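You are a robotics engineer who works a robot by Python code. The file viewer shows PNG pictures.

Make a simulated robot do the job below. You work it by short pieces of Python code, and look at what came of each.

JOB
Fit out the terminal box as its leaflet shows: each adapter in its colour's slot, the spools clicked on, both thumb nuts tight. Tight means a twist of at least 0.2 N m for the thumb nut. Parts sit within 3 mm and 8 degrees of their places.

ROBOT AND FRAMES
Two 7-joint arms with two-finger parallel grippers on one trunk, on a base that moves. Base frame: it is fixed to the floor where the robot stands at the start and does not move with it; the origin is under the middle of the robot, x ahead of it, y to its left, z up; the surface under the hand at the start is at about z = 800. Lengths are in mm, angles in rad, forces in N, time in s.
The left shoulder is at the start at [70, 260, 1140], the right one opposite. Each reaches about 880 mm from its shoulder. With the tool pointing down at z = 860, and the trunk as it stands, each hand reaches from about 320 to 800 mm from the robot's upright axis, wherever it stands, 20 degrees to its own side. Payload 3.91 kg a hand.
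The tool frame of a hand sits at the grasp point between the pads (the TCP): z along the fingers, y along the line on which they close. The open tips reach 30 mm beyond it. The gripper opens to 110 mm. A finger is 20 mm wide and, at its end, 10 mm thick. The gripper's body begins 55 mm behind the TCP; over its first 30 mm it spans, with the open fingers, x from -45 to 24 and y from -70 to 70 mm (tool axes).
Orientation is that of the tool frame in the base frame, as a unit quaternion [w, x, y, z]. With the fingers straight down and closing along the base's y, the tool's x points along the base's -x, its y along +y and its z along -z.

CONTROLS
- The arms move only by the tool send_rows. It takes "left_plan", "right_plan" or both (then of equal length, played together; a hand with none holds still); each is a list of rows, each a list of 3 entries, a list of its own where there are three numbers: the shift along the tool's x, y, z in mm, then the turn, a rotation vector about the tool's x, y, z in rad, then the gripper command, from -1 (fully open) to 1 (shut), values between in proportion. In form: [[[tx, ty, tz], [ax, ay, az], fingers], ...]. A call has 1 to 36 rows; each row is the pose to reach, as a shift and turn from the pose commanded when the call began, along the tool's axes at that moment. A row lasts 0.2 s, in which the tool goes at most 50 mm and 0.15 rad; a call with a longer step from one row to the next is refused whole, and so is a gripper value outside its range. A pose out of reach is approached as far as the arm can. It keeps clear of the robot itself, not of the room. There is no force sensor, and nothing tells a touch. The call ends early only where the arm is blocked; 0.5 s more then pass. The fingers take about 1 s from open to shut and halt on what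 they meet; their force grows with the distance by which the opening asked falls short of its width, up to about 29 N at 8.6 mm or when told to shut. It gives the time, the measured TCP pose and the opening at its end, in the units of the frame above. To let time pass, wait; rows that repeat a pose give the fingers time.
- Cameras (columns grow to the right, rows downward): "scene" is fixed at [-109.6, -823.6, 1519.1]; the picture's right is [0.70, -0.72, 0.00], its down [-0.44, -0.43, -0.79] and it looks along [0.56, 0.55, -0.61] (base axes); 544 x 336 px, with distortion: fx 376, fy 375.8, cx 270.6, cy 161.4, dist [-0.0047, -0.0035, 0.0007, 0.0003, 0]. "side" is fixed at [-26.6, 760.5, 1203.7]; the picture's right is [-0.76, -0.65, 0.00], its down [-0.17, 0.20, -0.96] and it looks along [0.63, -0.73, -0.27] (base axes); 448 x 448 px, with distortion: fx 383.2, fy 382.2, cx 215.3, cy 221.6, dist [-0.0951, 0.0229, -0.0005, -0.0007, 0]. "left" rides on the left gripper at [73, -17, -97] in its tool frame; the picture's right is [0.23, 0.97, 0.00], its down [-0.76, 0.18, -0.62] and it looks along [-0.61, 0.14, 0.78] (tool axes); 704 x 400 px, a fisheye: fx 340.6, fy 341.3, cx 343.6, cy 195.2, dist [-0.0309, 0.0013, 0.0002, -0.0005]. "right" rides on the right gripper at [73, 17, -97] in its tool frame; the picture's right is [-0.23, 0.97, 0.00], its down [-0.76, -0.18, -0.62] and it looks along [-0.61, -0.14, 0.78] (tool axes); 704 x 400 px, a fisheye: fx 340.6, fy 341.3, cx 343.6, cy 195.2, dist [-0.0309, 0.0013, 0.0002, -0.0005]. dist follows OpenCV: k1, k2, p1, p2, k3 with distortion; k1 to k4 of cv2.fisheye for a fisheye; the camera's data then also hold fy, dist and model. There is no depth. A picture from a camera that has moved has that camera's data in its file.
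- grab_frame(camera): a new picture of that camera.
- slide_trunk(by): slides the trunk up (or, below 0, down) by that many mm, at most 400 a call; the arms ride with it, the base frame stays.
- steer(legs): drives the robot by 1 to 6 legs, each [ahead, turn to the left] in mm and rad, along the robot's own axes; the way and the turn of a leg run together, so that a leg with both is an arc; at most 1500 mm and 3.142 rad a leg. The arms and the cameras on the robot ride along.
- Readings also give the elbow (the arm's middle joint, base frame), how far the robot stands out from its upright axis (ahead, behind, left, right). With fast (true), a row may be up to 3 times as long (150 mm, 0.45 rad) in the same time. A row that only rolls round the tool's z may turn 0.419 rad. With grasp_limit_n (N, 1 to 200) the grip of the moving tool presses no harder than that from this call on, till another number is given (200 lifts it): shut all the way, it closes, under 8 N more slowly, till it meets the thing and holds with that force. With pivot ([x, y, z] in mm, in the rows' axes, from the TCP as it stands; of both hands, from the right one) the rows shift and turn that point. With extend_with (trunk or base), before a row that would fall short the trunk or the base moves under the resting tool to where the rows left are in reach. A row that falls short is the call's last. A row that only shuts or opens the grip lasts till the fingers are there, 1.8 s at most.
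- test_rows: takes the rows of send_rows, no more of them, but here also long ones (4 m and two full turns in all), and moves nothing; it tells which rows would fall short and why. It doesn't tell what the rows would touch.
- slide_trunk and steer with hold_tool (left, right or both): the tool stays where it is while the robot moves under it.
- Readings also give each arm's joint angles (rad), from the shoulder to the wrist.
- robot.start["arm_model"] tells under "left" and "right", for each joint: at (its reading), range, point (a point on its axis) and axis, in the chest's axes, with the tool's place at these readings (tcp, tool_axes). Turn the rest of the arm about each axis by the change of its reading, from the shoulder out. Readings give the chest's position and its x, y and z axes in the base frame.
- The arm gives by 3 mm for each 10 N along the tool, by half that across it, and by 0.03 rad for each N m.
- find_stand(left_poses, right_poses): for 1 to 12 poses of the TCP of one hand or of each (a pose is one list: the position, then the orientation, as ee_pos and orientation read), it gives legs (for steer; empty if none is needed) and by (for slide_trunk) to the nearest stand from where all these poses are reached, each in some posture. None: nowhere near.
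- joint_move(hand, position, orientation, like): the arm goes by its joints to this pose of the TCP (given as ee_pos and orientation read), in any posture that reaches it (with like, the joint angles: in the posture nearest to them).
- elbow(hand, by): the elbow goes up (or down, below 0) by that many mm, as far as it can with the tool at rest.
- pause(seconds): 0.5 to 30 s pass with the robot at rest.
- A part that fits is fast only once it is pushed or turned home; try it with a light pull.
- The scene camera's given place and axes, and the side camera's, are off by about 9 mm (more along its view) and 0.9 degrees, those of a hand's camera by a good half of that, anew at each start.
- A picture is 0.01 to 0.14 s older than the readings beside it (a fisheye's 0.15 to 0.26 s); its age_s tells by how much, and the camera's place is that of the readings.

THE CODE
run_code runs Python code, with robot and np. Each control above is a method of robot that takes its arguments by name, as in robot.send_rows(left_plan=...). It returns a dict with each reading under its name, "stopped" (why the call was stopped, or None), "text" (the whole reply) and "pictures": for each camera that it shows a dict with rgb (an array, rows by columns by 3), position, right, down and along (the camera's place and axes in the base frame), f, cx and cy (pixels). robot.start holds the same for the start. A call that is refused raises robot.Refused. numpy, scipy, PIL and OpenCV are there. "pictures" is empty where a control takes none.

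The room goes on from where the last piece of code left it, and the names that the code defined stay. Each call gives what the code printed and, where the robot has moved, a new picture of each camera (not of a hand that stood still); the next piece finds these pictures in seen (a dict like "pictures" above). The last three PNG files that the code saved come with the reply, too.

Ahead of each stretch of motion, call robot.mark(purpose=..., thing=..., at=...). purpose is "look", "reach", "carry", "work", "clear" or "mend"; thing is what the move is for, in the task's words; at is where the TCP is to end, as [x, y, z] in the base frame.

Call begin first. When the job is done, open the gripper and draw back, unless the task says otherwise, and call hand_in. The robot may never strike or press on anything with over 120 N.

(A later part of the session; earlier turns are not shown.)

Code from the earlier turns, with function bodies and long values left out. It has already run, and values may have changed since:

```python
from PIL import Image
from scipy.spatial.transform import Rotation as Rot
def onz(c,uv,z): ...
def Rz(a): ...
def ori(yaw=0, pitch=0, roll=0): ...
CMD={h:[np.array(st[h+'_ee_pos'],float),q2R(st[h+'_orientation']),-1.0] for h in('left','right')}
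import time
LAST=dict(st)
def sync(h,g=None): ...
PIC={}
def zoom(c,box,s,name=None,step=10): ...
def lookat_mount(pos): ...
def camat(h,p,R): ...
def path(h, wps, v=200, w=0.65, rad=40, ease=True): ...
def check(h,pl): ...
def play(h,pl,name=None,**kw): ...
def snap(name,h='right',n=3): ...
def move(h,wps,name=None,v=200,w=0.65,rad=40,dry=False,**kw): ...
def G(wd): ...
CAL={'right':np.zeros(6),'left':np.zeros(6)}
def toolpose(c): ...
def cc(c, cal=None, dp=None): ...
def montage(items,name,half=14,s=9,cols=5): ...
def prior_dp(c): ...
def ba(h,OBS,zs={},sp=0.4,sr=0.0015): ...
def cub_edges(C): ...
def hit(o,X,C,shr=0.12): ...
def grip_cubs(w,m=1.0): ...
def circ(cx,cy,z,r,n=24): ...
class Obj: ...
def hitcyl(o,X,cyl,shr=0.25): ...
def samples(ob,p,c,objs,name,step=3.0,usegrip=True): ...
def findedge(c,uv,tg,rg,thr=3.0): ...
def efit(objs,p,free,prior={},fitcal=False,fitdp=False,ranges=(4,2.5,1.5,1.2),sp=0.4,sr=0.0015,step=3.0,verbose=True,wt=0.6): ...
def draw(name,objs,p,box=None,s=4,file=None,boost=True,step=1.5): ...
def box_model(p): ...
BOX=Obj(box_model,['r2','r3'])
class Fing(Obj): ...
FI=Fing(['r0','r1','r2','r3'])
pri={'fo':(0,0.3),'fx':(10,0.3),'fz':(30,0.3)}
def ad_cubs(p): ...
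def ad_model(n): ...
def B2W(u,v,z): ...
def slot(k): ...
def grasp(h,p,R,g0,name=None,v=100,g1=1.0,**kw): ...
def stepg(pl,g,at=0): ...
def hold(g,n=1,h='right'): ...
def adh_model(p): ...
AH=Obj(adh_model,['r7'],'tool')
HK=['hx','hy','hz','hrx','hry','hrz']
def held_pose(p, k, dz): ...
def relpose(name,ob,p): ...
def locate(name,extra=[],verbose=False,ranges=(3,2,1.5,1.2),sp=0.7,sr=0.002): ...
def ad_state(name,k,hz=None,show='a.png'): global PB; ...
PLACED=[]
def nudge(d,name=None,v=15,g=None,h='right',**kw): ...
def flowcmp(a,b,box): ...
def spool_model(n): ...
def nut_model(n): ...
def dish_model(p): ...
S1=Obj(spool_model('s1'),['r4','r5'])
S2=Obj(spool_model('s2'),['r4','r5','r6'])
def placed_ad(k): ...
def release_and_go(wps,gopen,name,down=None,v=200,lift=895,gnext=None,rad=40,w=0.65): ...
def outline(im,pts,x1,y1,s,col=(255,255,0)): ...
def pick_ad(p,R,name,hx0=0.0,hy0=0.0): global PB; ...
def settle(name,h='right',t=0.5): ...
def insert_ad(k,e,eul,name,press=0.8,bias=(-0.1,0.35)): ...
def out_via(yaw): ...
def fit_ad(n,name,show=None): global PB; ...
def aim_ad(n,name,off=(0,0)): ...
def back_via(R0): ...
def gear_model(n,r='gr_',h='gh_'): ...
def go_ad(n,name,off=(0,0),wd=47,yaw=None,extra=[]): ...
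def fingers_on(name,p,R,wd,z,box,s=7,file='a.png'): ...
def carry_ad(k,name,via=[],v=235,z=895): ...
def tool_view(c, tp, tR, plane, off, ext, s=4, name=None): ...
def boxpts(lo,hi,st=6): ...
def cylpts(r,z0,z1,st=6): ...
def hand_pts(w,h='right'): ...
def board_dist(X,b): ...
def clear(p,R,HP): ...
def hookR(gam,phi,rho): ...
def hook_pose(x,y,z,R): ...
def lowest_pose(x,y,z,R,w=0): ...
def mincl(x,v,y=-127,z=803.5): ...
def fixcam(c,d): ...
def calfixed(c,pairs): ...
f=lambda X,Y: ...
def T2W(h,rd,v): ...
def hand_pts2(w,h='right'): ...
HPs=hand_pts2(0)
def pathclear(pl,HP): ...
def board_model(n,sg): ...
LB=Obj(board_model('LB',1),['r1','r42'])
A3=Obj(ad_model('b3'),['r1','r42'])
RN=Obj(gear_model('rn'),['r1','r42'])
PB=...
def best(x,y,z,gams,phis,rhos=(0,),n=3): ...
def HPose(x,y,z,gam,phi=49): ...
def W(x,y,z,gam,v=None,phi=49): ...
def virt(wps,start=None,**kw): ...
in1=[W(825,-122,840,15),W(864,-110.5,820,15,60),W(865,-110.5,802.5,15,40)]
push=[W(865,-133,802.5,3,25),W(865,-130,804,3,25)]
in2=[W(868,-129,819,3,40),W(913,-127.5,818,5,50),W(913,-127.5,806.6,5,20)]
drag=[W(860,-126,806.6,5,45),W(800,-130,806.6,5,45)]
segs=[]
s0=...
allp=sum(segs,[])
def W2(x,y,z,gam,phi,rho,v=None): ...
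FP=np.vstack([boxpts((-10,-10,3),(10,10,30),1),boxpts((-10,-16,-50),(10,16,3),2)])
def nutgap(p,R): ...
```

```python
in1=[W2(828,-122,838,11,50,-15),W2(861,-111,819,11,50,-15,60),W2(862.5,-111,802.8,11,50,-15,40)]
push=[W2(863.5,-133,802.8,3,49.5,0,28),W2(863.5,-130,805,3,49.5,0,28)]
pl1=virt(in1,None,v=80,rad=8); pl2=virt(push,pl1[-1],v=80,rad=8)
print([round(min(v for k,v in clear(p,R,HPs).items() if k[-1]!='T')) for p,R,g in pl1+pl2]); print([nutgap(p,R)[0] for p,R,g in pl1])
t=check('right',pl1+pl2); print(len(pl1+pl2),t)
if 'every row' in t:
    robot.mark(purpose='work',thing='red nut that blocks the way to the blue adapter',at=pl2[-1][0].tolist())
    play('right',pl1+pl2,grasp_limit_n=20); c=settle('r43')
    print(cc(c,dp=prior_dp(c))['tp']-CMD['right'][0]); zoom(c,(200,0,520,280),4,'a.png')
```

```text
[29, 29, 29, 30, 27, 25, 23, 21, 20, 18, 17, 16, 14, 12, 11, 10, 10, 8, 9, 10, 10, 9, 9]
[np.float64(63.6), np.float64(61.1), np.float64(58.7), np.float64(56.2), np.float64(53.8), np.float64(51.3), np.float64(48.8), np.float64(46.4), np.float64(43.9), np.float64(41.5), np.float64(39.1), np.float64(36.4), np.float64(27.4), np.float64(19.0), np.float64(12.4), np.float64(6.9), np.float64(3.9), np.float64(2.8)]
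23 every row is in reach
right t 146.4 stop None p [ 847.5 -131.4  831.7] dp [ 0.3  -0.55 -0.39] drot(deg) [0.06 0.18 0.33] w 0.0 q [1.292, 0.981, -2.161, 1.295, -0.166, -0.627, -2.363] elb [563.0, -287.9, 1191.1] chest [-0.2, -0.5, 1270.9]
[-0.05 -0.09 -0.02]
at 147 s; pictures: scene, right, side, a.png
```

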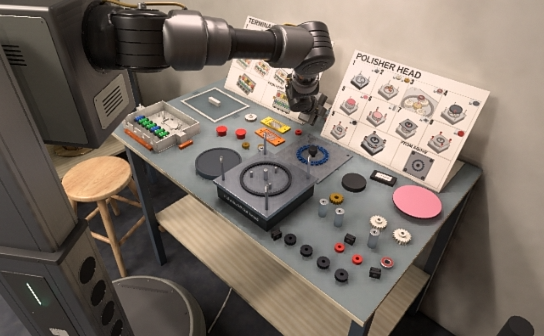

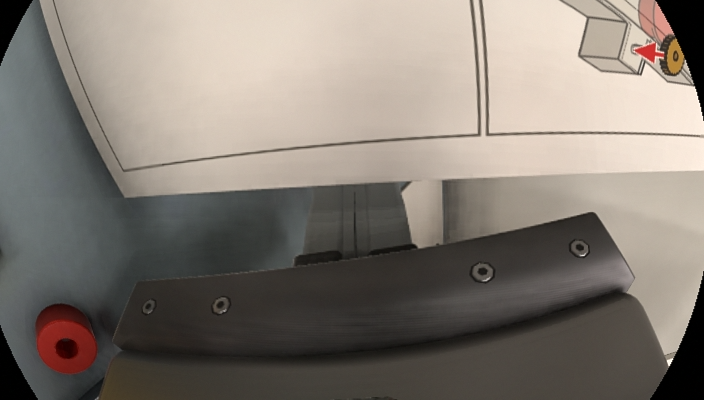

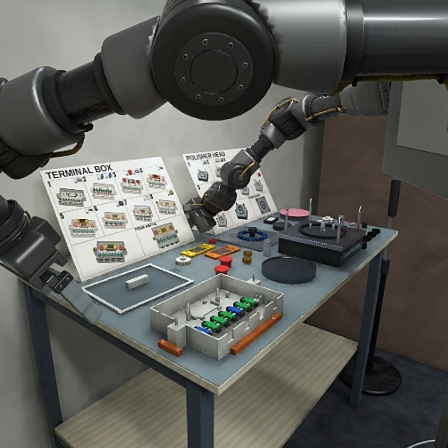

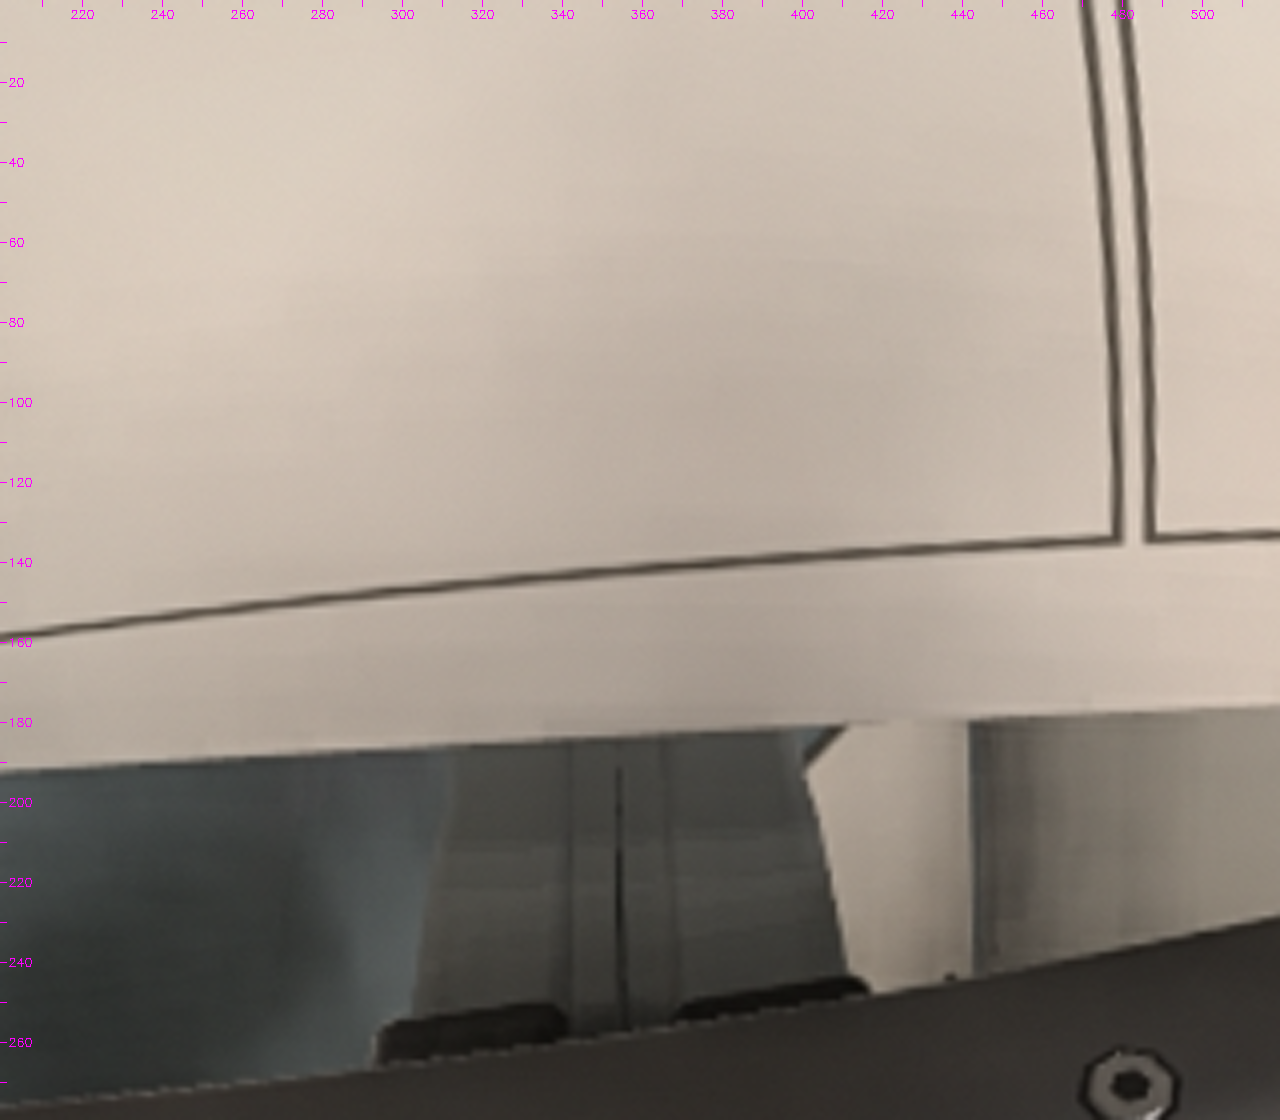

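```python
LB.views=['r43']; q=efit([LB],PB,['LBx','LBy'],ranges=(10,6,3,2)); print(PB['LBx'],PB['LBy'])
in2=[W2(868,-129,819,3,49.5,0,40),W2(913,-127.5,817.5,5,50,0,50),W2(913,-127.5,806.6,5,50,0,20)]
pl=virt(in2,None,v=50,rad=6); print([round(min(v for k,v in clear(p,R,HPs).items() if k[-1]!='T')) for p,R,g in pl])
t=check('right',pl); print(t)
if 'every row' in t and abs(q['LBx']-PB['LBx'])<2.5 and abs(q['LBy']-PB['LBy'])<2.5:
    robot.mark(purpose='reach',thing='blue adapter in the gap between the leaflets',at=pl[-1][0].tolist())
    play('right',pl); c=settle('r44'); print(cc(c,dp=prior_dp(c))['tp']-CMD['right'][0])
```

```text
LBx=777.85(0.04) LBy=-100.23(0.04)
fit [('r43', 142, 0.85)]
777.7812271993834 -99.7536984165038
[8, 8, 8, 8, 9, 9, 8, 8, 7, 7]
every row is in reach
right t 149.2 stop None p [ 898.  -128.5  836.8] dp [1.49 0.44 3.26] drot(deg) [ 0.05 -0.34  0.11] w 0.0 q [1.265, 0.901, -2.147, 1.044, -0.141, -0.442, -2.396] elb [568.1, -256.3, 1180.7] chest [-0.2, 0.8, 1271.4]
[ 0.97 -0.12  3.44]
at 150 s; pictures: scene, right, side
```

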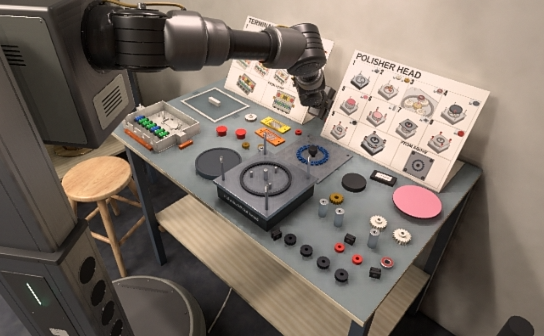

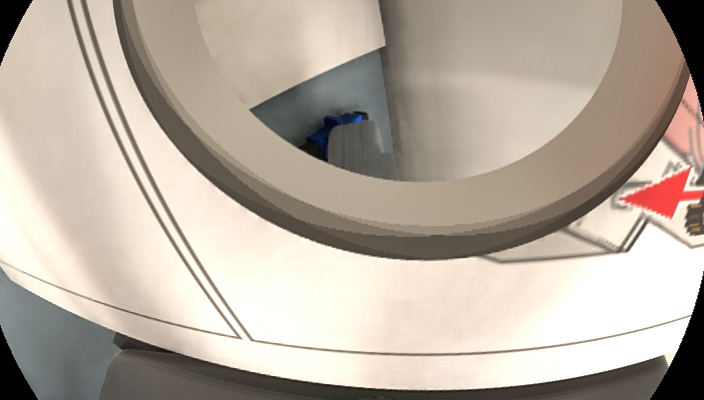

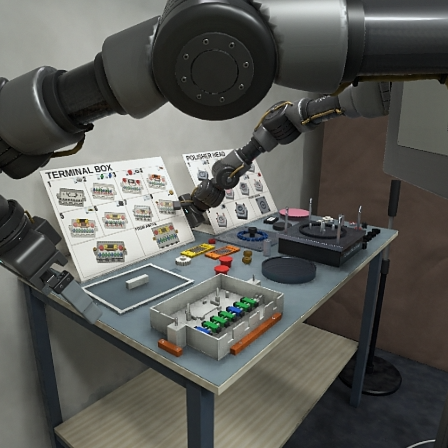

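```python
drag=[W2(908,-127.5,807.8,5,50,0,20),W2(862,-127,807.8,5,50,0,35),W2(835,-128,807.8,5,50,0,45),W2(797,-133,807.8,5,50,0,45)]
pl=virt(drag,None,v=45,rad=6); print([round(min(v for k,v in clear(p,R,HPs).items() if k[-1]!='T')) for p,R,g in pl])
t=check('right',pl); print(t)
if 'every row' in t:
    robot.mark(purpose='work',thing='blue adapter, drawn out of the gap',at=pl[-1][0].tolist())
    play('right',pl); c=settle('r45'); print(cc(c,dp=prior_dp(c))['tp']-CMD['right'][0])
```

```text
[8, 8, 9, 8, 8, 7, 7, 6, 9, 16, 21, 21, 22, 22, 23, 24]
every row is in reach
right t 153.3 stop None p [ 779.5 -134.6  834.5] dp [-1.01 -0.16 -0.24] drot(deg) [0.03 0.03 0.11] w 0.0 q [1.286, 1.087, -2.192, 1.583, -0.056, -0.822, -2.456] elb [546.7, -321.0, 1199.2] chest [-0.5, -0.2, 1270.7]
[-0.11 -0.1  -0.11]
at 154 s; pictures: scene, right, side
```

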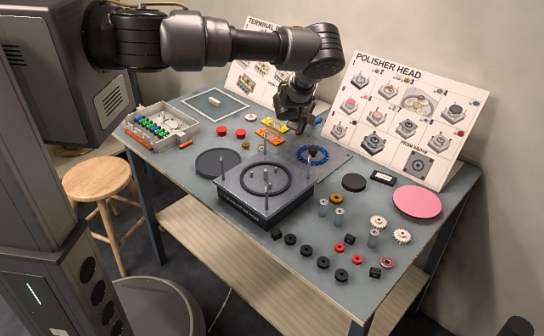

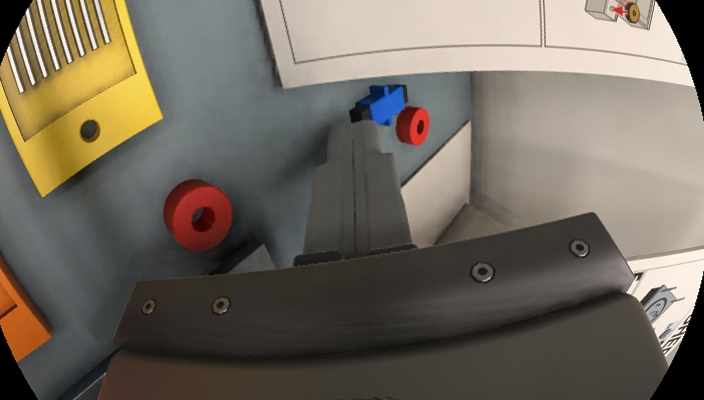

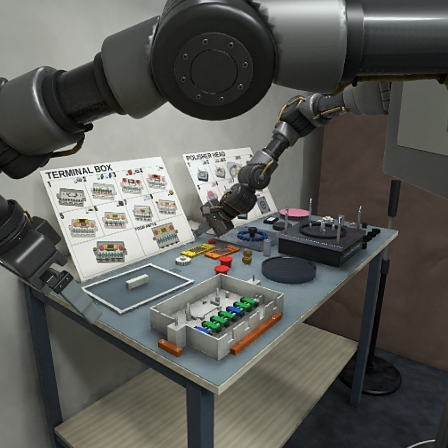

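```python
c=cc(PIC['r45'],dp=prior_dp(PIC['r45']))
m=onz(c,(384,105),810.3); e1=onz(c,(358,116),809.4);e2=onz(c,(403,97),809.4); print(m,e1,e2,onz(c,(419,126),810.3))
PB.update(b3x=m[0],b3y=m[1],b3a=np.degrees(np.arctan2(*(e2-e1)[[1,0]]))); n_=onz(c,(419,126),810.3); PB.update(rnx=n_[0],rny=n_[1])
A3.views=['r45'];RN.views=['r45']; PB=efit([A3,RN],PB,'b3x b3y b3a rnx rny'.split(),ranges=(6,4,3,2,1.5),step=2)
draw('r45',[A3,RN],PB,(320,60,460,170),7,'a.png');
```

```text
[ 832.79 -126.6   810.3 ] [ 813.47 -125.1   809.4 ] [ 851.78 -128.81  809.4 ] [ 864.49 -151.24  810.3 ]
b3x=836.11(0.09) b3y=-128.36(0.05) b3a=1.41(0.22) rnx=865.23(0.13) rny=-151.92(0.09)
fit [('r45', 157, 0.29), ('r45', 67, 0.18)]
at 154 s; pictures: a.png
```

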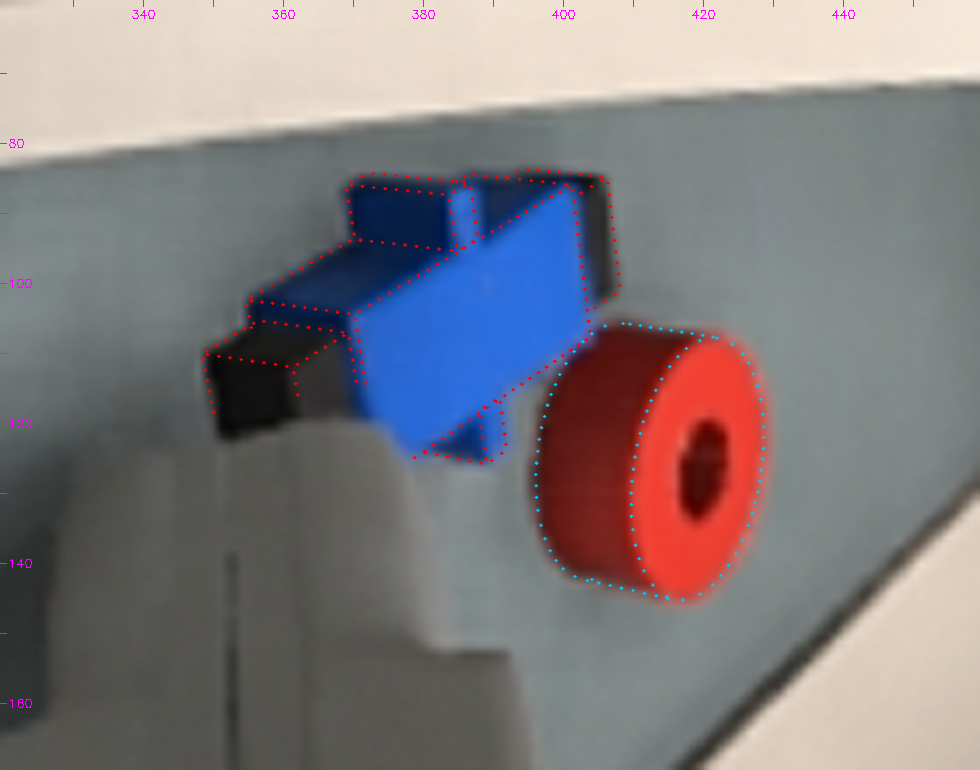

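```python
hk=[W2(800,-131,822,5,50,0,50),W2(866,-127.5,819,6,50,-3,70),W2(866,-127.5,804,6,50,-3,35),W2(845,-128.5,804,5,50,0,35),W2(809,-132.5,804,5,50,0,35),W2(814,-132.5,808,5,50,0,35),W2(812,-133,835,5,50,0,70)]
pl=virt(hk,None,v=60,rad=6); print([round(min(v for k,v in clear(p,R,HPs).items() if k[-1]!='T')) for p,R,g in pl]); print(min(nutgap(p,R)[0] for p,R,g in pl))
Rv=ori(274); pv=np.array([782,-132.5,860.])
pl2=virt([((782,-136,868),hookR(4,25,0),1.0),(pv,Rv,1.0,60)],pl[-1],v=100,rad=15); pl2=[(p,R,G(48) if i>=3 else 1.0) for i,(p,R,g) in enumerate(pl2)]
H48=hand_pts2(48); print([round(min(v for k,v in clear(p,R,H48).items() if k[-1]!='T')) for p,R,g in pl2],{a:round(b) for a,b in clear(pv-[0,0,28],Rv,H48).items() if b<25})
t=check('right',(pl+pl2)[:36]); print(len(pl+pl2),t)
if 'every row' in t:
    play('right',pl); c=settle('r46'); print(cc(c,dp=prior_dp(c))['tp']-CMD['right'][0])
```

```text
[23, 21, 22, 22, 23, 14, 10, 10, 9, 10, 11, 15, 20, 23, 23, 23, 23, 24, 24, 24, 24]
2.7
[23, 24, 24, 24, 24, 17, 8, 6] {'bodyL': 6, 'bodyR': 16, 'fingL': 19}
29 every row is in reach
right t 158.5 stop None p [ 795.6 -133.9  861.9] dp [ 0.09  0.54 -0.04] drot(deg) [ 0.28 -0.07 -0.22] w 0.0 q [1.33, 1.124, -2.129, 1.595, -0.155, -0.796, -2.454] elb [548.8, -334.3, 1212.8] chest [0.0, -0.3, 1270.7]
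[ 0.49  0.09 -0.49]
at 159 s; pictures: scene, right, side
```

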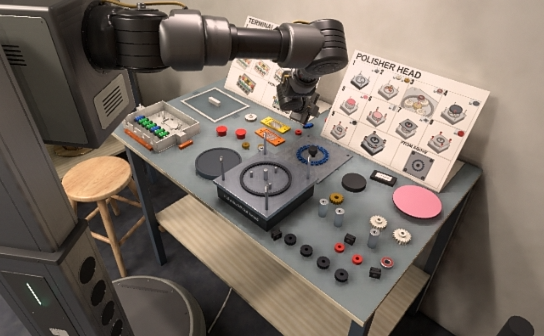

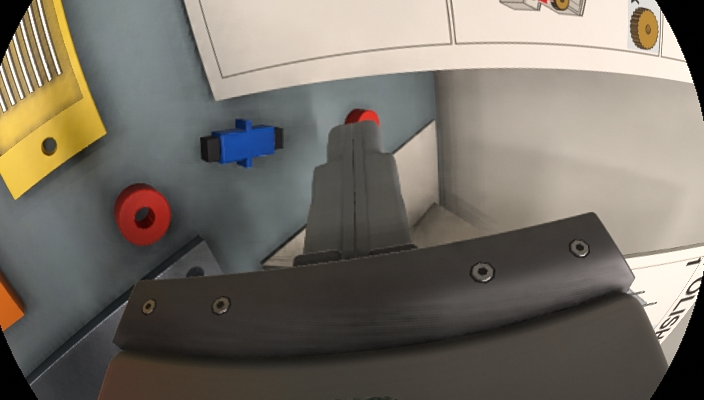

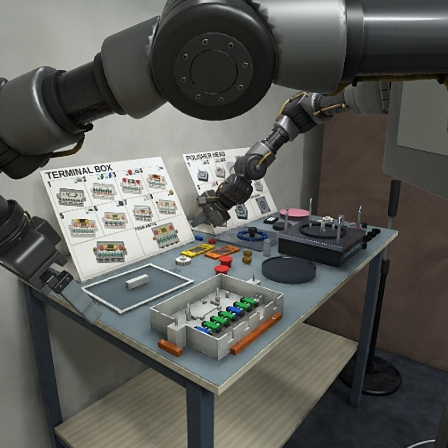

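```python
c=cc(PIC['r46'],dp=prior_dp(PIC['r46'])); m=onz(c,(246,145),810.3); PB.update(b3x=m[0],b3y=m[1],b3a=5); fit_ad('b3','r46','a.png')
for off in(0,-3):
    R=ori(270+PB['b3a']); p=np.array([PB['b3x'],PB['b3y']+off,832.]); print(off,{a:round(b) for a,b in clear(p,R,H48).items() if b<25})
print(onz(c,(143,215),810.3))
```

```text
b3x=785.51(0.07) b3y=-122.95(0.07) b3a=-2.88(0.41)
fit [('r46', 124, 0.57)]
0 {'bodyL': 2, 'bodyR': 23, 'camL': 19, 'fingL': 14}
-3 {'bodyL': 5, 'bodyR': 20, 'camL': 19, 'fingL': 17}
[ 730.48 -124.12  810.3 ]
at 159 s; pictures: a.png
```

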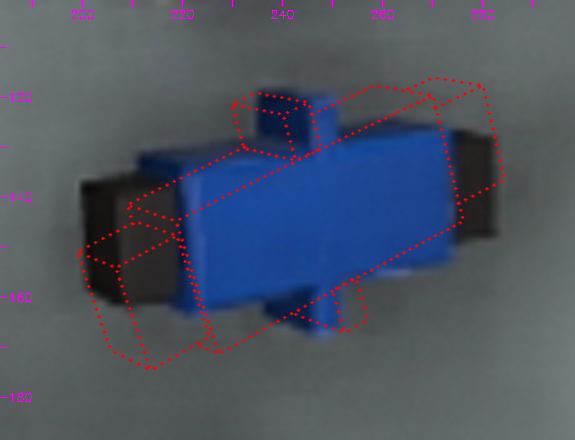

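```python
e1=onz(c,(208,149),809.4);e2=onz(c,(282.5,137),809.4); m=onz(c,(247,145),810.3); PB.update(b3x=m[0],b3y=m[1],b3a=np.degrees(np.arctan2(*(e2-e1)[[1,0]]))); fit_ad('b3','r46','a.png')
for off in(0,-3):
    R=ori(270+PB['b3a']); p=np.array([PB['b3x'],PB['b3y']+off,832.]); print(off,{a:round(b) for a,b in clear(p,R,H48).items() if b<25})
print(Rz(PB['b3a']).T@(np.array([729.5,-125.5,0])-[PB['b3x'],PB['b3y'],0]))
```

```text
b3x=785.51(0.04) b3y=-122.63(0.03) b3a=-18.91(0.14)
fit [('r46', 244, 0.29)]
0 {'bodyL': 11, 'bodyR': 23, 'camL': 0, 'fingL': 13}
-3 {'bodyL': 14, 'bodyR': 20, 'camL': 0, 'fingL': 15}
[-52.05 -20.87   0.  ]
at 159 s; pictures: a.png
```

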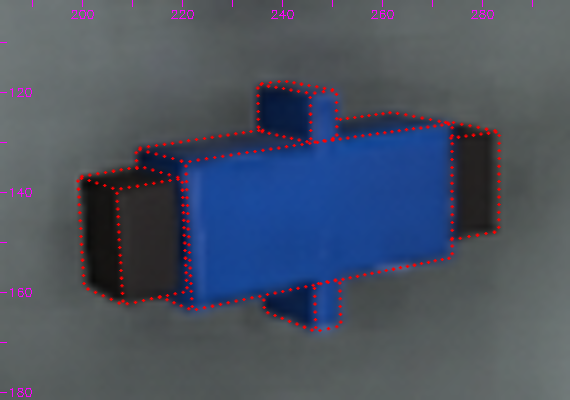

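```python
def lean_grip(x,y,a,yaw0,lean,ztip=802.3,off=0):
    R=ori(yaw0+a,lean); ctr=np.array([x,y,PB['z0']+PB['ah']/2])
    zt=np.array([[10,0,30.],[-10,0,30.]])@R.T; hz=(ctr[2]-ztip+zt[:,2].min()-off*R[2,0])/R[2,2]
    return ctr-R@np.array([off,0,hz]),R,hz
for lean in(0,6,10,14):
    p,R,hz=lean_grip(PB['b3x'],PB['b3y'],PB['b3a'],270,-lean); print(lean,p,round(hz,1),R[:,2],{a:round(b) for a,b in clear(p,R,H48).items() if b<25})
```

```text
0 [ 785.51 -122.63  832.3 ] 26.7 [ 0.  0. -1.] {'bodyL': 11, 'bodyR': 23, 'camL': 0, 'fingL': 13}
6 [ 784.57 -125.37  833.18] 27.7 [ 0.03  0.1  -0.99] {'bodyL': 21, 'bodyR': 12, 'camL': 9, 'fingL': 13}
10 [ 783.91 -127.3   833.58] 28.4 [ 0.06  0.16 -0.98] {'bodyR': 5, 'camL': 15, 'fingL': 13}
14 [ 783.23 -129.29  833.83] 29.1 [ 0.08  0.23 -0.97] {'bodyR': -1, 'camL': 20, 'fingL': 14, 'fingR': 23}
at 159 s; pictures: none, as the robot has not moved
```

```python
p,R,hz=lean_grip(PB['b3x'],PB['b3y'],PB['b3a'],270,-7)
Rm=(Rot.from_matrix(CMD['right'][1])*Rot.from_rotvec(0.5*Rot.from_matrix(CMD['right'][1].T@R).as_rotvec())).as_matrix()
pl=virt([((782,-128,862),Rm,1.0),(p+[0,0,24],R,1.0,60)],None,v=100,rad=15); pl=[(a,b,G(49) if i>=1 else 1.0) for i,(a,b,g) in enumerate(pl)]
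print([round(min(v for k,v in clear(a,b,H48).items() if k[-1]!='T')) for a,b,g in pl]); t=check('right',pl); print(t)
if 'every row' in t:
    robot.mark(purpose='reach',thing='blue adapter',at=p.tolist())
    play('right',pl); settle('r47'); fit_ad('b3','r47','a.png'); print(cc(PIC['r47'])['tp']-CMD['right'][0])
```

```text
[23, 20, 19, 19, 20, 21, 20, 15, 12]
every row is in reach
right t 161.3 stop None p [ 784.7 -126.1  856.4] dp [ 0.3  -0.25 -0.9 ] drot(deg) [ 0.16  0.08 -0.07] w 48.6 q [1.403, 0.899, -1.944, 0.96, -0.981, 0.251, -2.032] elb [575.4, -248.3, 1223.8] chest [1.2, 0.2, 1274.3]
b3x=785.81(0.04) b3y=-123.60(0.04) b3a=-18.76(0.19)
fit [('r47', 246, 0.28)]
[ 1.33 -0.31 -0.25]
at 162 s; pictures: scene, right, side, a.png
```

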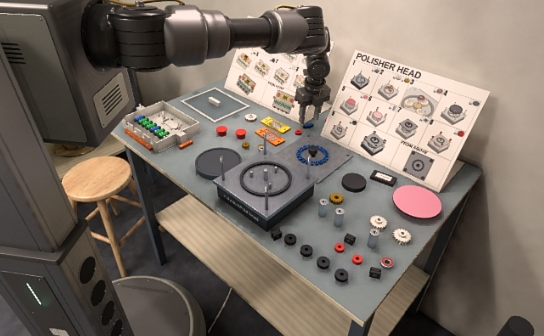

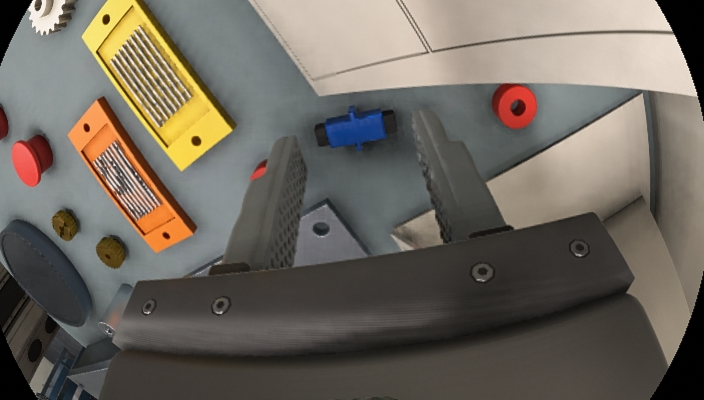

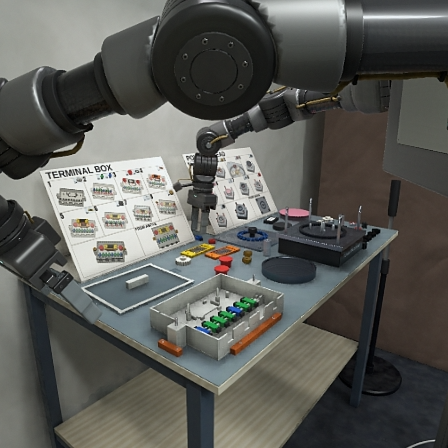

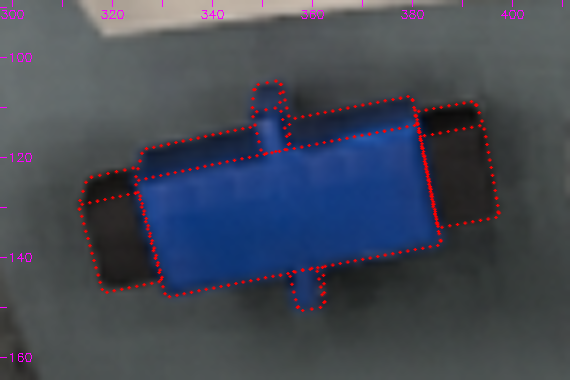

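```python
err=cc(PIC['r47'])['tp']-CMD['right'][0]
p,R,hz=lean_grip(PB['b3x']-err[0],PB['b3y']-err[1],PB['b3a'],270,-7,ztip=802.0)
g0=CMD['right'][2]; pl=path('right',[(p,R,g0)],70,rad=14)+[(p,R,g0),(p,R,G(36.5)),(p,R,G(36.5))]
play('right',pl,grasp_limit_n=5); settle('r48')
c=cc(PIC['r48'],dp=prior_dp(PIC['r48'])); hz=(0.5*(c['tp'][2]+p[2]-0.3)-PB['z0']-PB['ah']/2)/np.cos(np.radians(7))
PB.update(hx=0,hy=0.15,hz=hz,hrx=0,hry=-7,hrz=0); AH.views=['r48']
PB=efit([AH],PB,HK,{'hz':(hz,0.3),'hrx':(0,0.5),'hry':(-7,0.5)},ranges=(5,3,2,1.5,1.2),step=2)
def held_pose2(p,k,dz,Rref):
    m=adh_model(p); best=None
    for fl in(0,180):
        R=Rz(PB['byaw']+fl)@m['R'].T; s=np.trace(R@Rref.T)
        if best is None or s>best[0]: best=(s,R)
    R=best[1]; return slot(k)+[0,0,dz]-R@m['t'],R
def ad_state(name,k,hz=None,show='a.png',hry=0):
    global PB
    AH.views=[name]
    PB=efit([AH],PB,HK,{'hz':(PB['hz'],0.3 if hz is None else hz),'hrx':(0,1.0),'hry':(hry,1.5 if hry==0 else 0.7)},ranges=(3,2,1.5,1.2),step=2,verbose=False)
    locate(name,[AH]+PLACED)
    t,R,c=relpose(name,AH,PB); e=t-[PB['ur'],(3.5-k)*25,PB['zr']]; eul=Rot.from_matrix(R).as_euler('ZYX',degrees=True); eul[0]=(eul[0]+90)%180-90
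    print('in hand',np.array([PB[a] for a in HK]),'| off slot',e,'angles',eul,'| tool-cmd',c['tp']-CMD['right'][0])
    if show: draw(name,[BOX,AH]+PLACED,PB,(280,80,440,200),6,show)
    return e,eul
if 38.5<LAST['right_width']<41:
    pt,Rt=held_pose2(dict(PB,hrx=0,hry=-7),7,9.5,ori(270)); g=CMD['right'][2]; c0=CMD['right'][0]
    robot.mark(purpose='carry',thing='blue adapter',at=(pt-[0,0,9.5]).tolist())
    wps=[(c0+[-4,0,30],R,g,100),((720,-100,910),R,g),((pt[0]+20,pt[1],905),Rt,g),((pt[0],pt[1],895),Rt,g),(pt,Rt,g,90)]
    print(pathclear(path('right',wps,220),hand_pts2(40)))
    if move('right',wps,v=220): settle('r49'); e,eul=ad_state('r49',7,hz=0.1,hry=-7)
```

```text
right t 164.4 stop None p [ 784.8 -126.4  834.8] dp [1.4  0.08 1.8 ] drot(deg) [-0.    0.09 -0.07] w 39.4 q [1.349, 0.873, -1.946, 0.911, -0.934, 0.264, -2.039] elb [578.3, -235.9, 1206.0] chest [1.1, -0.0, 1274.3]
hx=-0.82(0.14) hy=0.03(0.04) hz=27.83(0.25) hrx=-0.49(0.38) hry=-7.01(0.37) hrz=0.10(0.26)
fit [('r48', 230, 0.4)]
(np.float64(10.9), 'bodyR', 0)
right t 168.5 stop None p [379.2 136.4 859.9] dp [-0.12  0.95 -0.2 ] drot(deg) [ 0.14 -0.25  0.09] w 39.5 q [1.401, 0.325, -1.944, 2.084, -1.173, -0.433, -0.843] elb [557.0, -36.1, 1197.8] chest [-0.4, 0.9, 1268.7]
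in hand [-0.61  0.02 27.81  0.47 -7.45  0.51] | off slot [-0.14  0.32  9.32] angles [-0.04  0.58 -0.29] | tool-cmd [-0.03  0.06 -0.23]
at 169 s; pictures: scene, right, side, a.png
```

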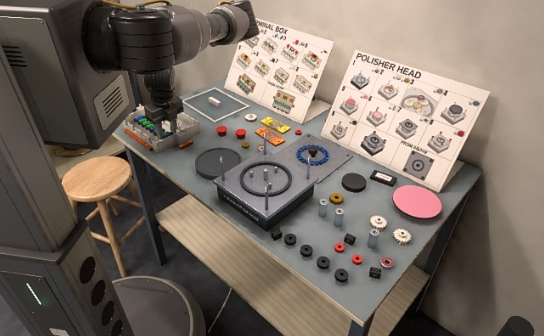

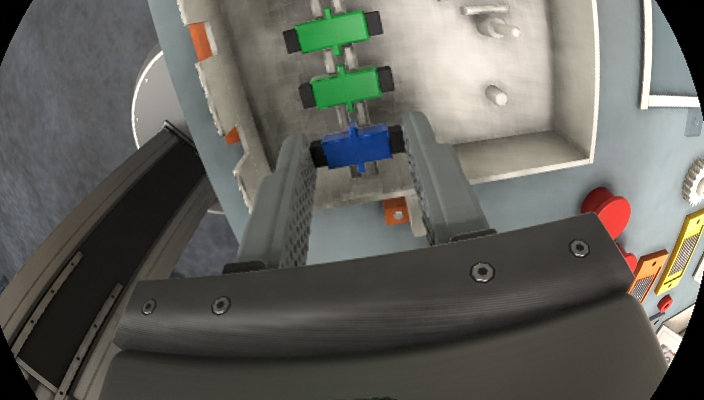

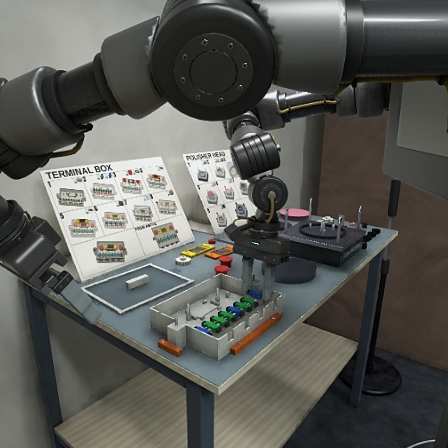

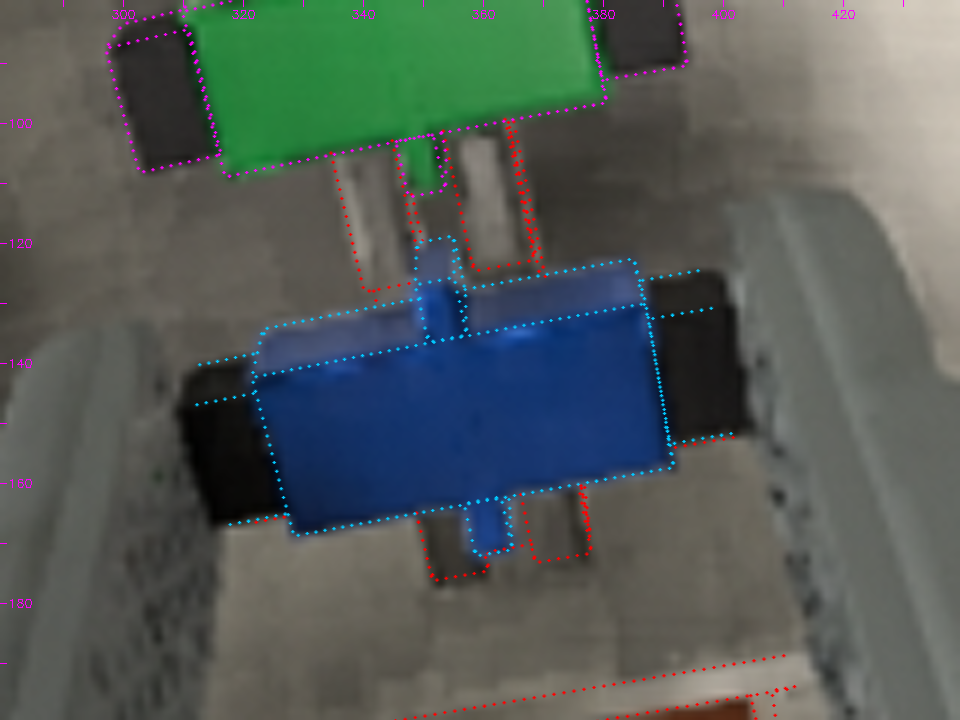

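```python
def insert_ad(k,e,eul,name,press=0.8,bias=(-0.1,0.35),hry=0):
    c0,R0,g=CMD['right']; d=Rz(PB['byaw'])@np.array([bias[0]-e[0],bias[1]-e[1],-e[2]-press])
    R1=Rz(-eul[0])@R0 if abs(eul[0])>0.9 else R0
    robot.mark(purpose='carry',thing='adapter',at=(c0+d).tolist())
    pl=[(c0+[d[0],d[1],-1],R1,g),(c0+[d[0],d[1],-3],R1,g),(c0+[d[0],d[1],(-3+d[2])/2],R1,g),(c0+d,R1,g)]
    play('right',pl); settle(name)
    return ad_state(name,k,hz=0.6,hry=hry)
e2,eul2=insert_ad(7,e,eul,'r50',bias=(0,-0.1),hry=-7)
PLACED.append(placed_ad(7))
class Occ(Obj):
    passive=True
def ad_occ(views): return Occ(lambda p: dict(R=Rz(p['byaw']),t=[p['bx'],p['by'],0],cubs=[[-51,-9,-100,100,817,840]]),views)
t0=time.time(); V=['r19','r23','r27','r31','r36','r40','r49']
BOX.views=V+['r2','r3']; FI.views=['r0','r21','r33','r47']; OC=ad_occ(V)
CAL0=CAL['right'].copy(); PB0=dict(PB)
PB=efit([BOX,FI,OC],PB,'bx by byaw tw zt zf nw nz eu ev ez zr zp pu pv pz sv sr gv gz gr tz1 tr1 tr2 tz2 fo fx fz'.split(),pri,fitcal=True,fitdp=BOX.views,ranges=(1.8,1.2),step=5,sp=0.55)
print(time.time()-t0)
```

```text
right t 170.1 stop None p [379.5 135.6 850.7] dp [0.03 0.57 0.73] drot(deg) [ 0.06 -0.17  0.09] w 39.5 q [1.381, 0.328, -1.951, 2.063, -1.159, -0.449, -0.871] elb [556.5, -38.2, 1187.1] chest [-0.1, 0.5, 1268.8]
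in hand [-0.03  0.02 26.73  0.73 -7.26  0.66] | off slot [-0.02  0.34  1.14] angles [-0.24  0.81 -0.12] | tool-cmd [-0.04  0.04  0.57]
bx=407.64(0.19) by=226.12(0.24) byaw=1.13(0.12) tw=2.86(0.02) zt=842.32(0.27) zf=804.67(0.28) nw=16.46(0.08) nz=822.81(0.29) eu=11.80(0.04) ev=134.01(0.07) ez=842.14(0.27) zr=818.33(0.30) zp=824.33(0.30) pu=13.88(0.03) pv=29.86(0.04) pz=807.22(0.28) sv=122.07(0.08) sr=2.44(0.05) gv=80.43(0.04) gz=818.42(0.29) gr=3.40(0.03) tz1=821.42(0.28) tr1=4.97(0.03) tr2=2.42(0.04) tz2=841.32(0.29) fo=0.80(0.09) fx=9.85(0.23) fz=29.81(0.27)
cal [-0.43 -5.13 -2.91] [ 0.39  0.17 -0.23] sd [0.23 0.21 0.31] [0.04 0.04 0.12]
r19 dp-prior [-0.26  0.85 -0.04 -0.05 -0.02  0.02]
r23 dp-prior [ 0.39  0.41  0.54  0.01 -0.06  0.03]
r27 dp-prior [-0.85  0.05  0.68 -0.04  0.01 -0.09]
r31 dp-prior [ 0.96 -0.41 -0.07  0.01  0.01  0.02]
r36 dp-prior [-0.12 -0.08 -0.24 -0.    0.05  0.07]
r40 dp-prior [ 0.3  -0.33  0.64 -0.01 -0.04  0.08]
r49 dp-prior [-0.45 -0.2  -0.43  0.01  0.05  0.13]
r2 dp-prior [-1.23  0.03 -0.93  0.02  0.12 -0.11]
r3 dp-prior [ 1.28 -0.31  0.5   0.01  0.05 -0.1 ]
fit [('r19', 433, 0.15), ('r23', 443, 0.16), ('r27', 428, 0.16), ('r31', 443, 0.15), ('r36', 500, 0.19), ('r40', 482, 0.18), ('r49', 432, 0.23), ('r2', 715, 0.26), ('r3', 842, 0.25), ('r0', 42, 0.27), ('r21', 41, 0.26), ('r33', 40, 0.3), ('r47', 40, 0.32)]
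48.449612617492676
at 171 s; pictures: scene, right, side, a.png
```

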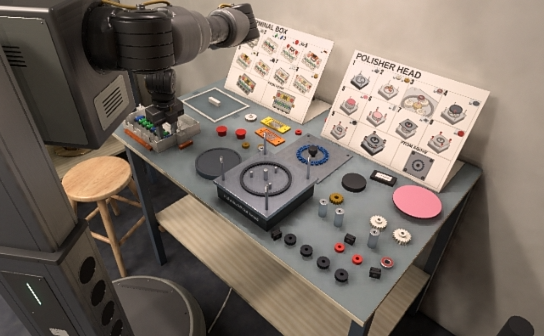

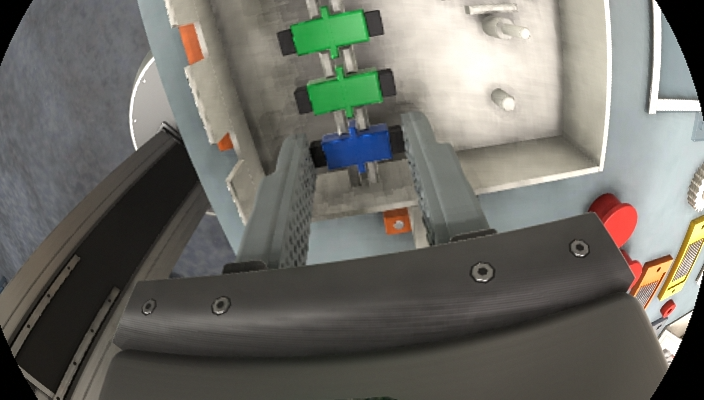

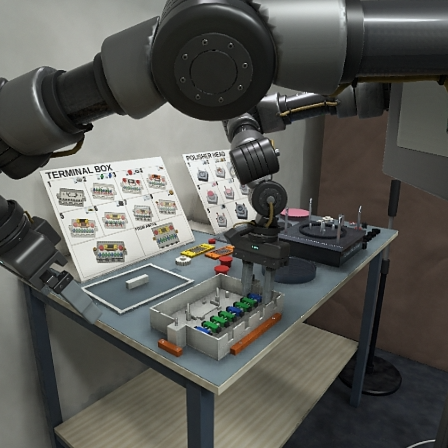

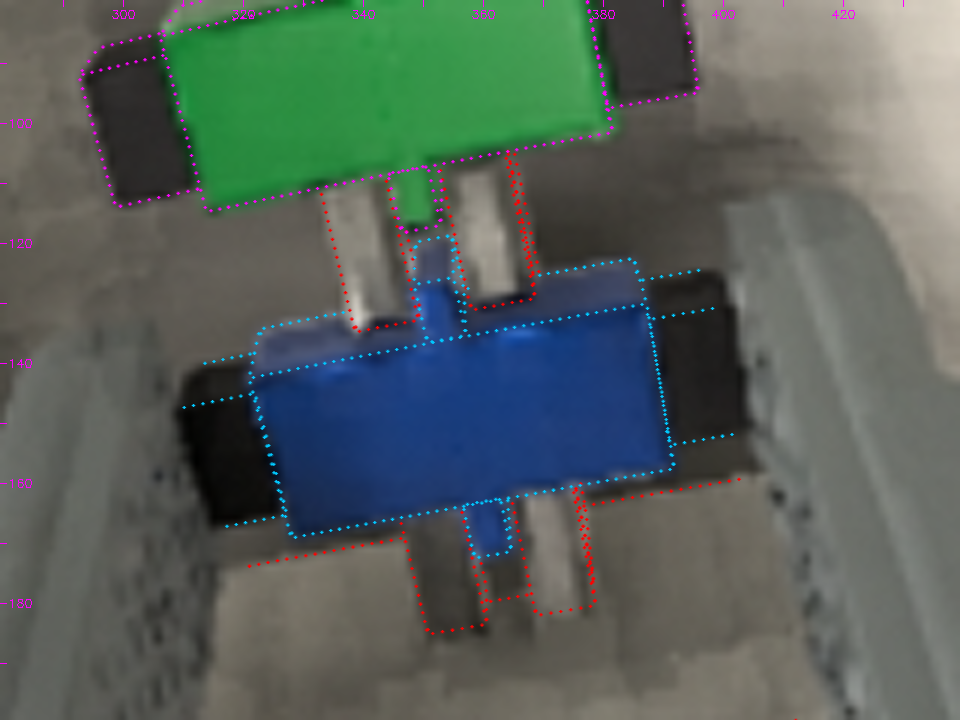

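```python
PB.update(z0=801.05,spt=2.5)
Rs=ori(271); ps=np.array([PB['s2x'],PB['s2y'],842.5])
robot.mark(purpose='reach',thing='spool',at=ps.tolist())
r=release_and_go([(ps+[0,0,53],Rs,0),(ps+[0,0,22],Rs,0,100)],G(48),None,v=220,lift=895)
if r:
    settle('r51'); S2.views=['r51'];S1.views=['r51']
    PB=efit([S1,S2],PB,'s1x s1y s2x s2y spt spr spR'.split(),{'spt':(2.5,0.5)},ranges=(4,3,2,1.5),step=2); draw('r51',[S1,S2],PB,None,4,'a.png'); print(cc(PIC['r51'])['tp']-CMD['right'][0])
```

```text
right t 173.6 stop None p [539.9  56.4 864.7] dp [-0.47 -0.21  0.2 ] drot(deg) [0.16 0.16 0.05] w 47.7 q [1.501, 0.642, -1.998, 1.836, -1.127, -0.173, -1.367] elb [588.9, -147.0, 1232.8] chest [-0.1, 0.4, 1268.8]
s1x=573.97(0.08) s1y=-2.82(0.16) s2x=540.20(0.04) s2y=56.92(0.05) spt=0.21(0.13) spr=14.97(0.08) spR=18.79(0.03)
fit [('r51', 59, 0.17), ('r51', 228, 0.23)]
[-0.45 -0.01 -0.27]
at 174 s; pictures: scene, right, side, a.png
```

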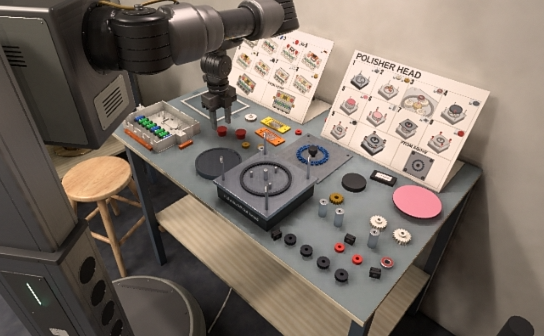

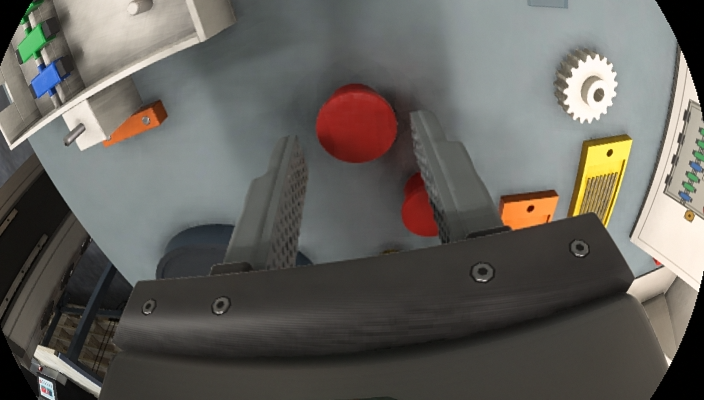

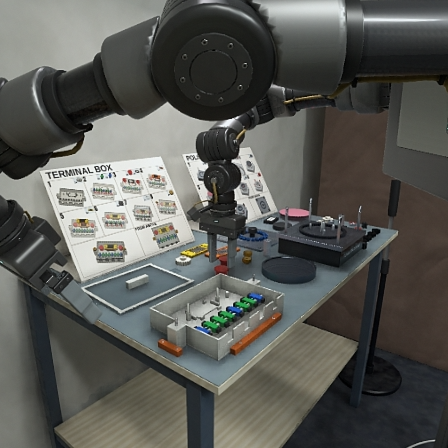

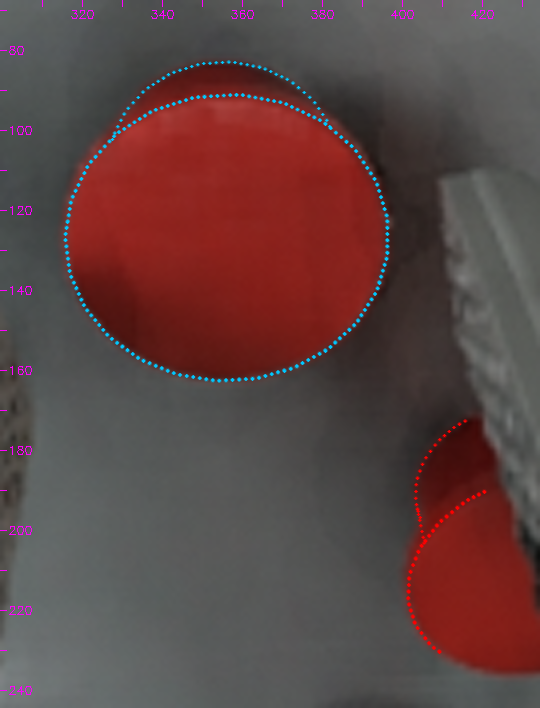

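```python
S2.views=['r4','r5','r6','r51'];S1.views=['r4','r5','r15','r47']
PB.update(spt=3,spR=18.6,sph=22,s2y=56.5)
PB=efit([S1,S2],PB,'s1x s1y s2x s2y spt spr spR sph'.split(),{'spt':(3,0.3)},fitdp=['r4','r5','r6','r15','r47'],ranges=(1.5,1.2,1.0),step=2)
a=draw('r5',[S1,S2],PB,(50,120,250,280),4);b=draw('r51',[S1,S2],PB,(300,60,420,220),4); Image.fromarray(np.hstack([a,b])).save('a.png')
def spoolh_model(p):
    Q=Rot.from_rotvec(np.radians([p['hrx'],p['hry'],0])).as_matrix()@np.diag([1,-1,-1.])
    return dict(R=Q,t=np.array([p['hx'],p['hy'],p['hz']])-Q@[0,0,p['sph']],cubs=[],cyl=[(0,0,0,p['sph']-p['spt'],p['spr']),(0,0,p['sph']-p['spt'],p['sph'],p['spR'])])
SH=Obj(spoolh_model,[],'tool')
def pick(p,R,wd,name,lim=5,v=70):
    g0=CMD['right'][2]; p=np.asarray(p,float)
    pl=path('right',[(p,R,g0)],v,rad=14)+[(p,R,g0),(p,R,G(wd)),(p,R,G(wd))]
    t=check('right',pl)
    if 'every row is in reach' not in t: print(t); return None
    play('right',pl,grasp_limit_n=lim); c=settle(name)
    return 0.5*(cc(c,dp=prior_dp(c))['tp'][2]+p[2]-0.2)
def pick_spool(n,hov,name):
    global PB
    err=cc(PIC[hov])['tp']-PIC[hov]['cmd'][0]; zt=pick([PB[n+'x']-err[0],PB[n+'y']-err[1],842.5],CMD['right'][1],33.5,name)
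    hz=zt-PB['z0']-PB['sph']; PB.update(hx=0,hy=0,hz=hz,hrx=0,hry=0); SH.views=[name]
    PB=efit([SH],PB,['hx','hy','hz','hrx','hry'],{'hz':(hz,0.25),'hrx':(0,0.3),'hry':(0,0.3)},ranges=(3,2,1.2),step=2); draw(name,[SH],PB,(280,80,440,220),5,'b.png')
pick_spool('s2','r51','r52')
```

```text
s1x=574.19(0.12) s1y=-2.57(0.11) s2x=540.29(0.04) s2y=57.17(0.06) spt=3.75(0.06) spr=14.72(0.05) spR=18.70(0.02) sph=22.45(0.08)
r4 dp-prior [-0.39  0.4   0.53  0.02 -0.06  0.03]
r5 dp-prior [-0.36  0.41  0.66  0.01 -0.08  0.04]
r6 dp-prior [-0.13 -0.06 -0.14  0.01  0.02 -0.01]
r15 dp-prior [-0.32  1.21  0.42  0.07 -0.02  0.06]
r47 dp-prior [-0.38  0.17  0.53  0.06  0.11  0.01]
fit [('r4', 151, 0.16), ('r5', 162, 0.15), ('r15', 102, 0.23), ('r47', 96, 0.1), ('r4', 91, 0.14), ('r5', 146, 0.13), ('r6', 114, 0.12), ('r51', 163, 0.19)]
right t 176.6 stop None p [541.6  58.4 842.2] dp [ 0.86  1.22 -0.3 ] drot(deg) [0.16 0.16 0.05] w 37.4 q [1.454, 0.628, -2.005, 1.787, -1.093, -0.195, -1.403] elb [583.8, -144.2, 1218.4] chest [-0.2, 0.5, 1268.8]
hx=0.58(0.09) hy=0.24(0.05) hz=18.73(0.15) hrx=0.11(0.22) hry=-0.25(0.18)
fit [('r52', 182, 0.22)]
at 177 s; pictures: scene, right, side, a.png, b.png
```

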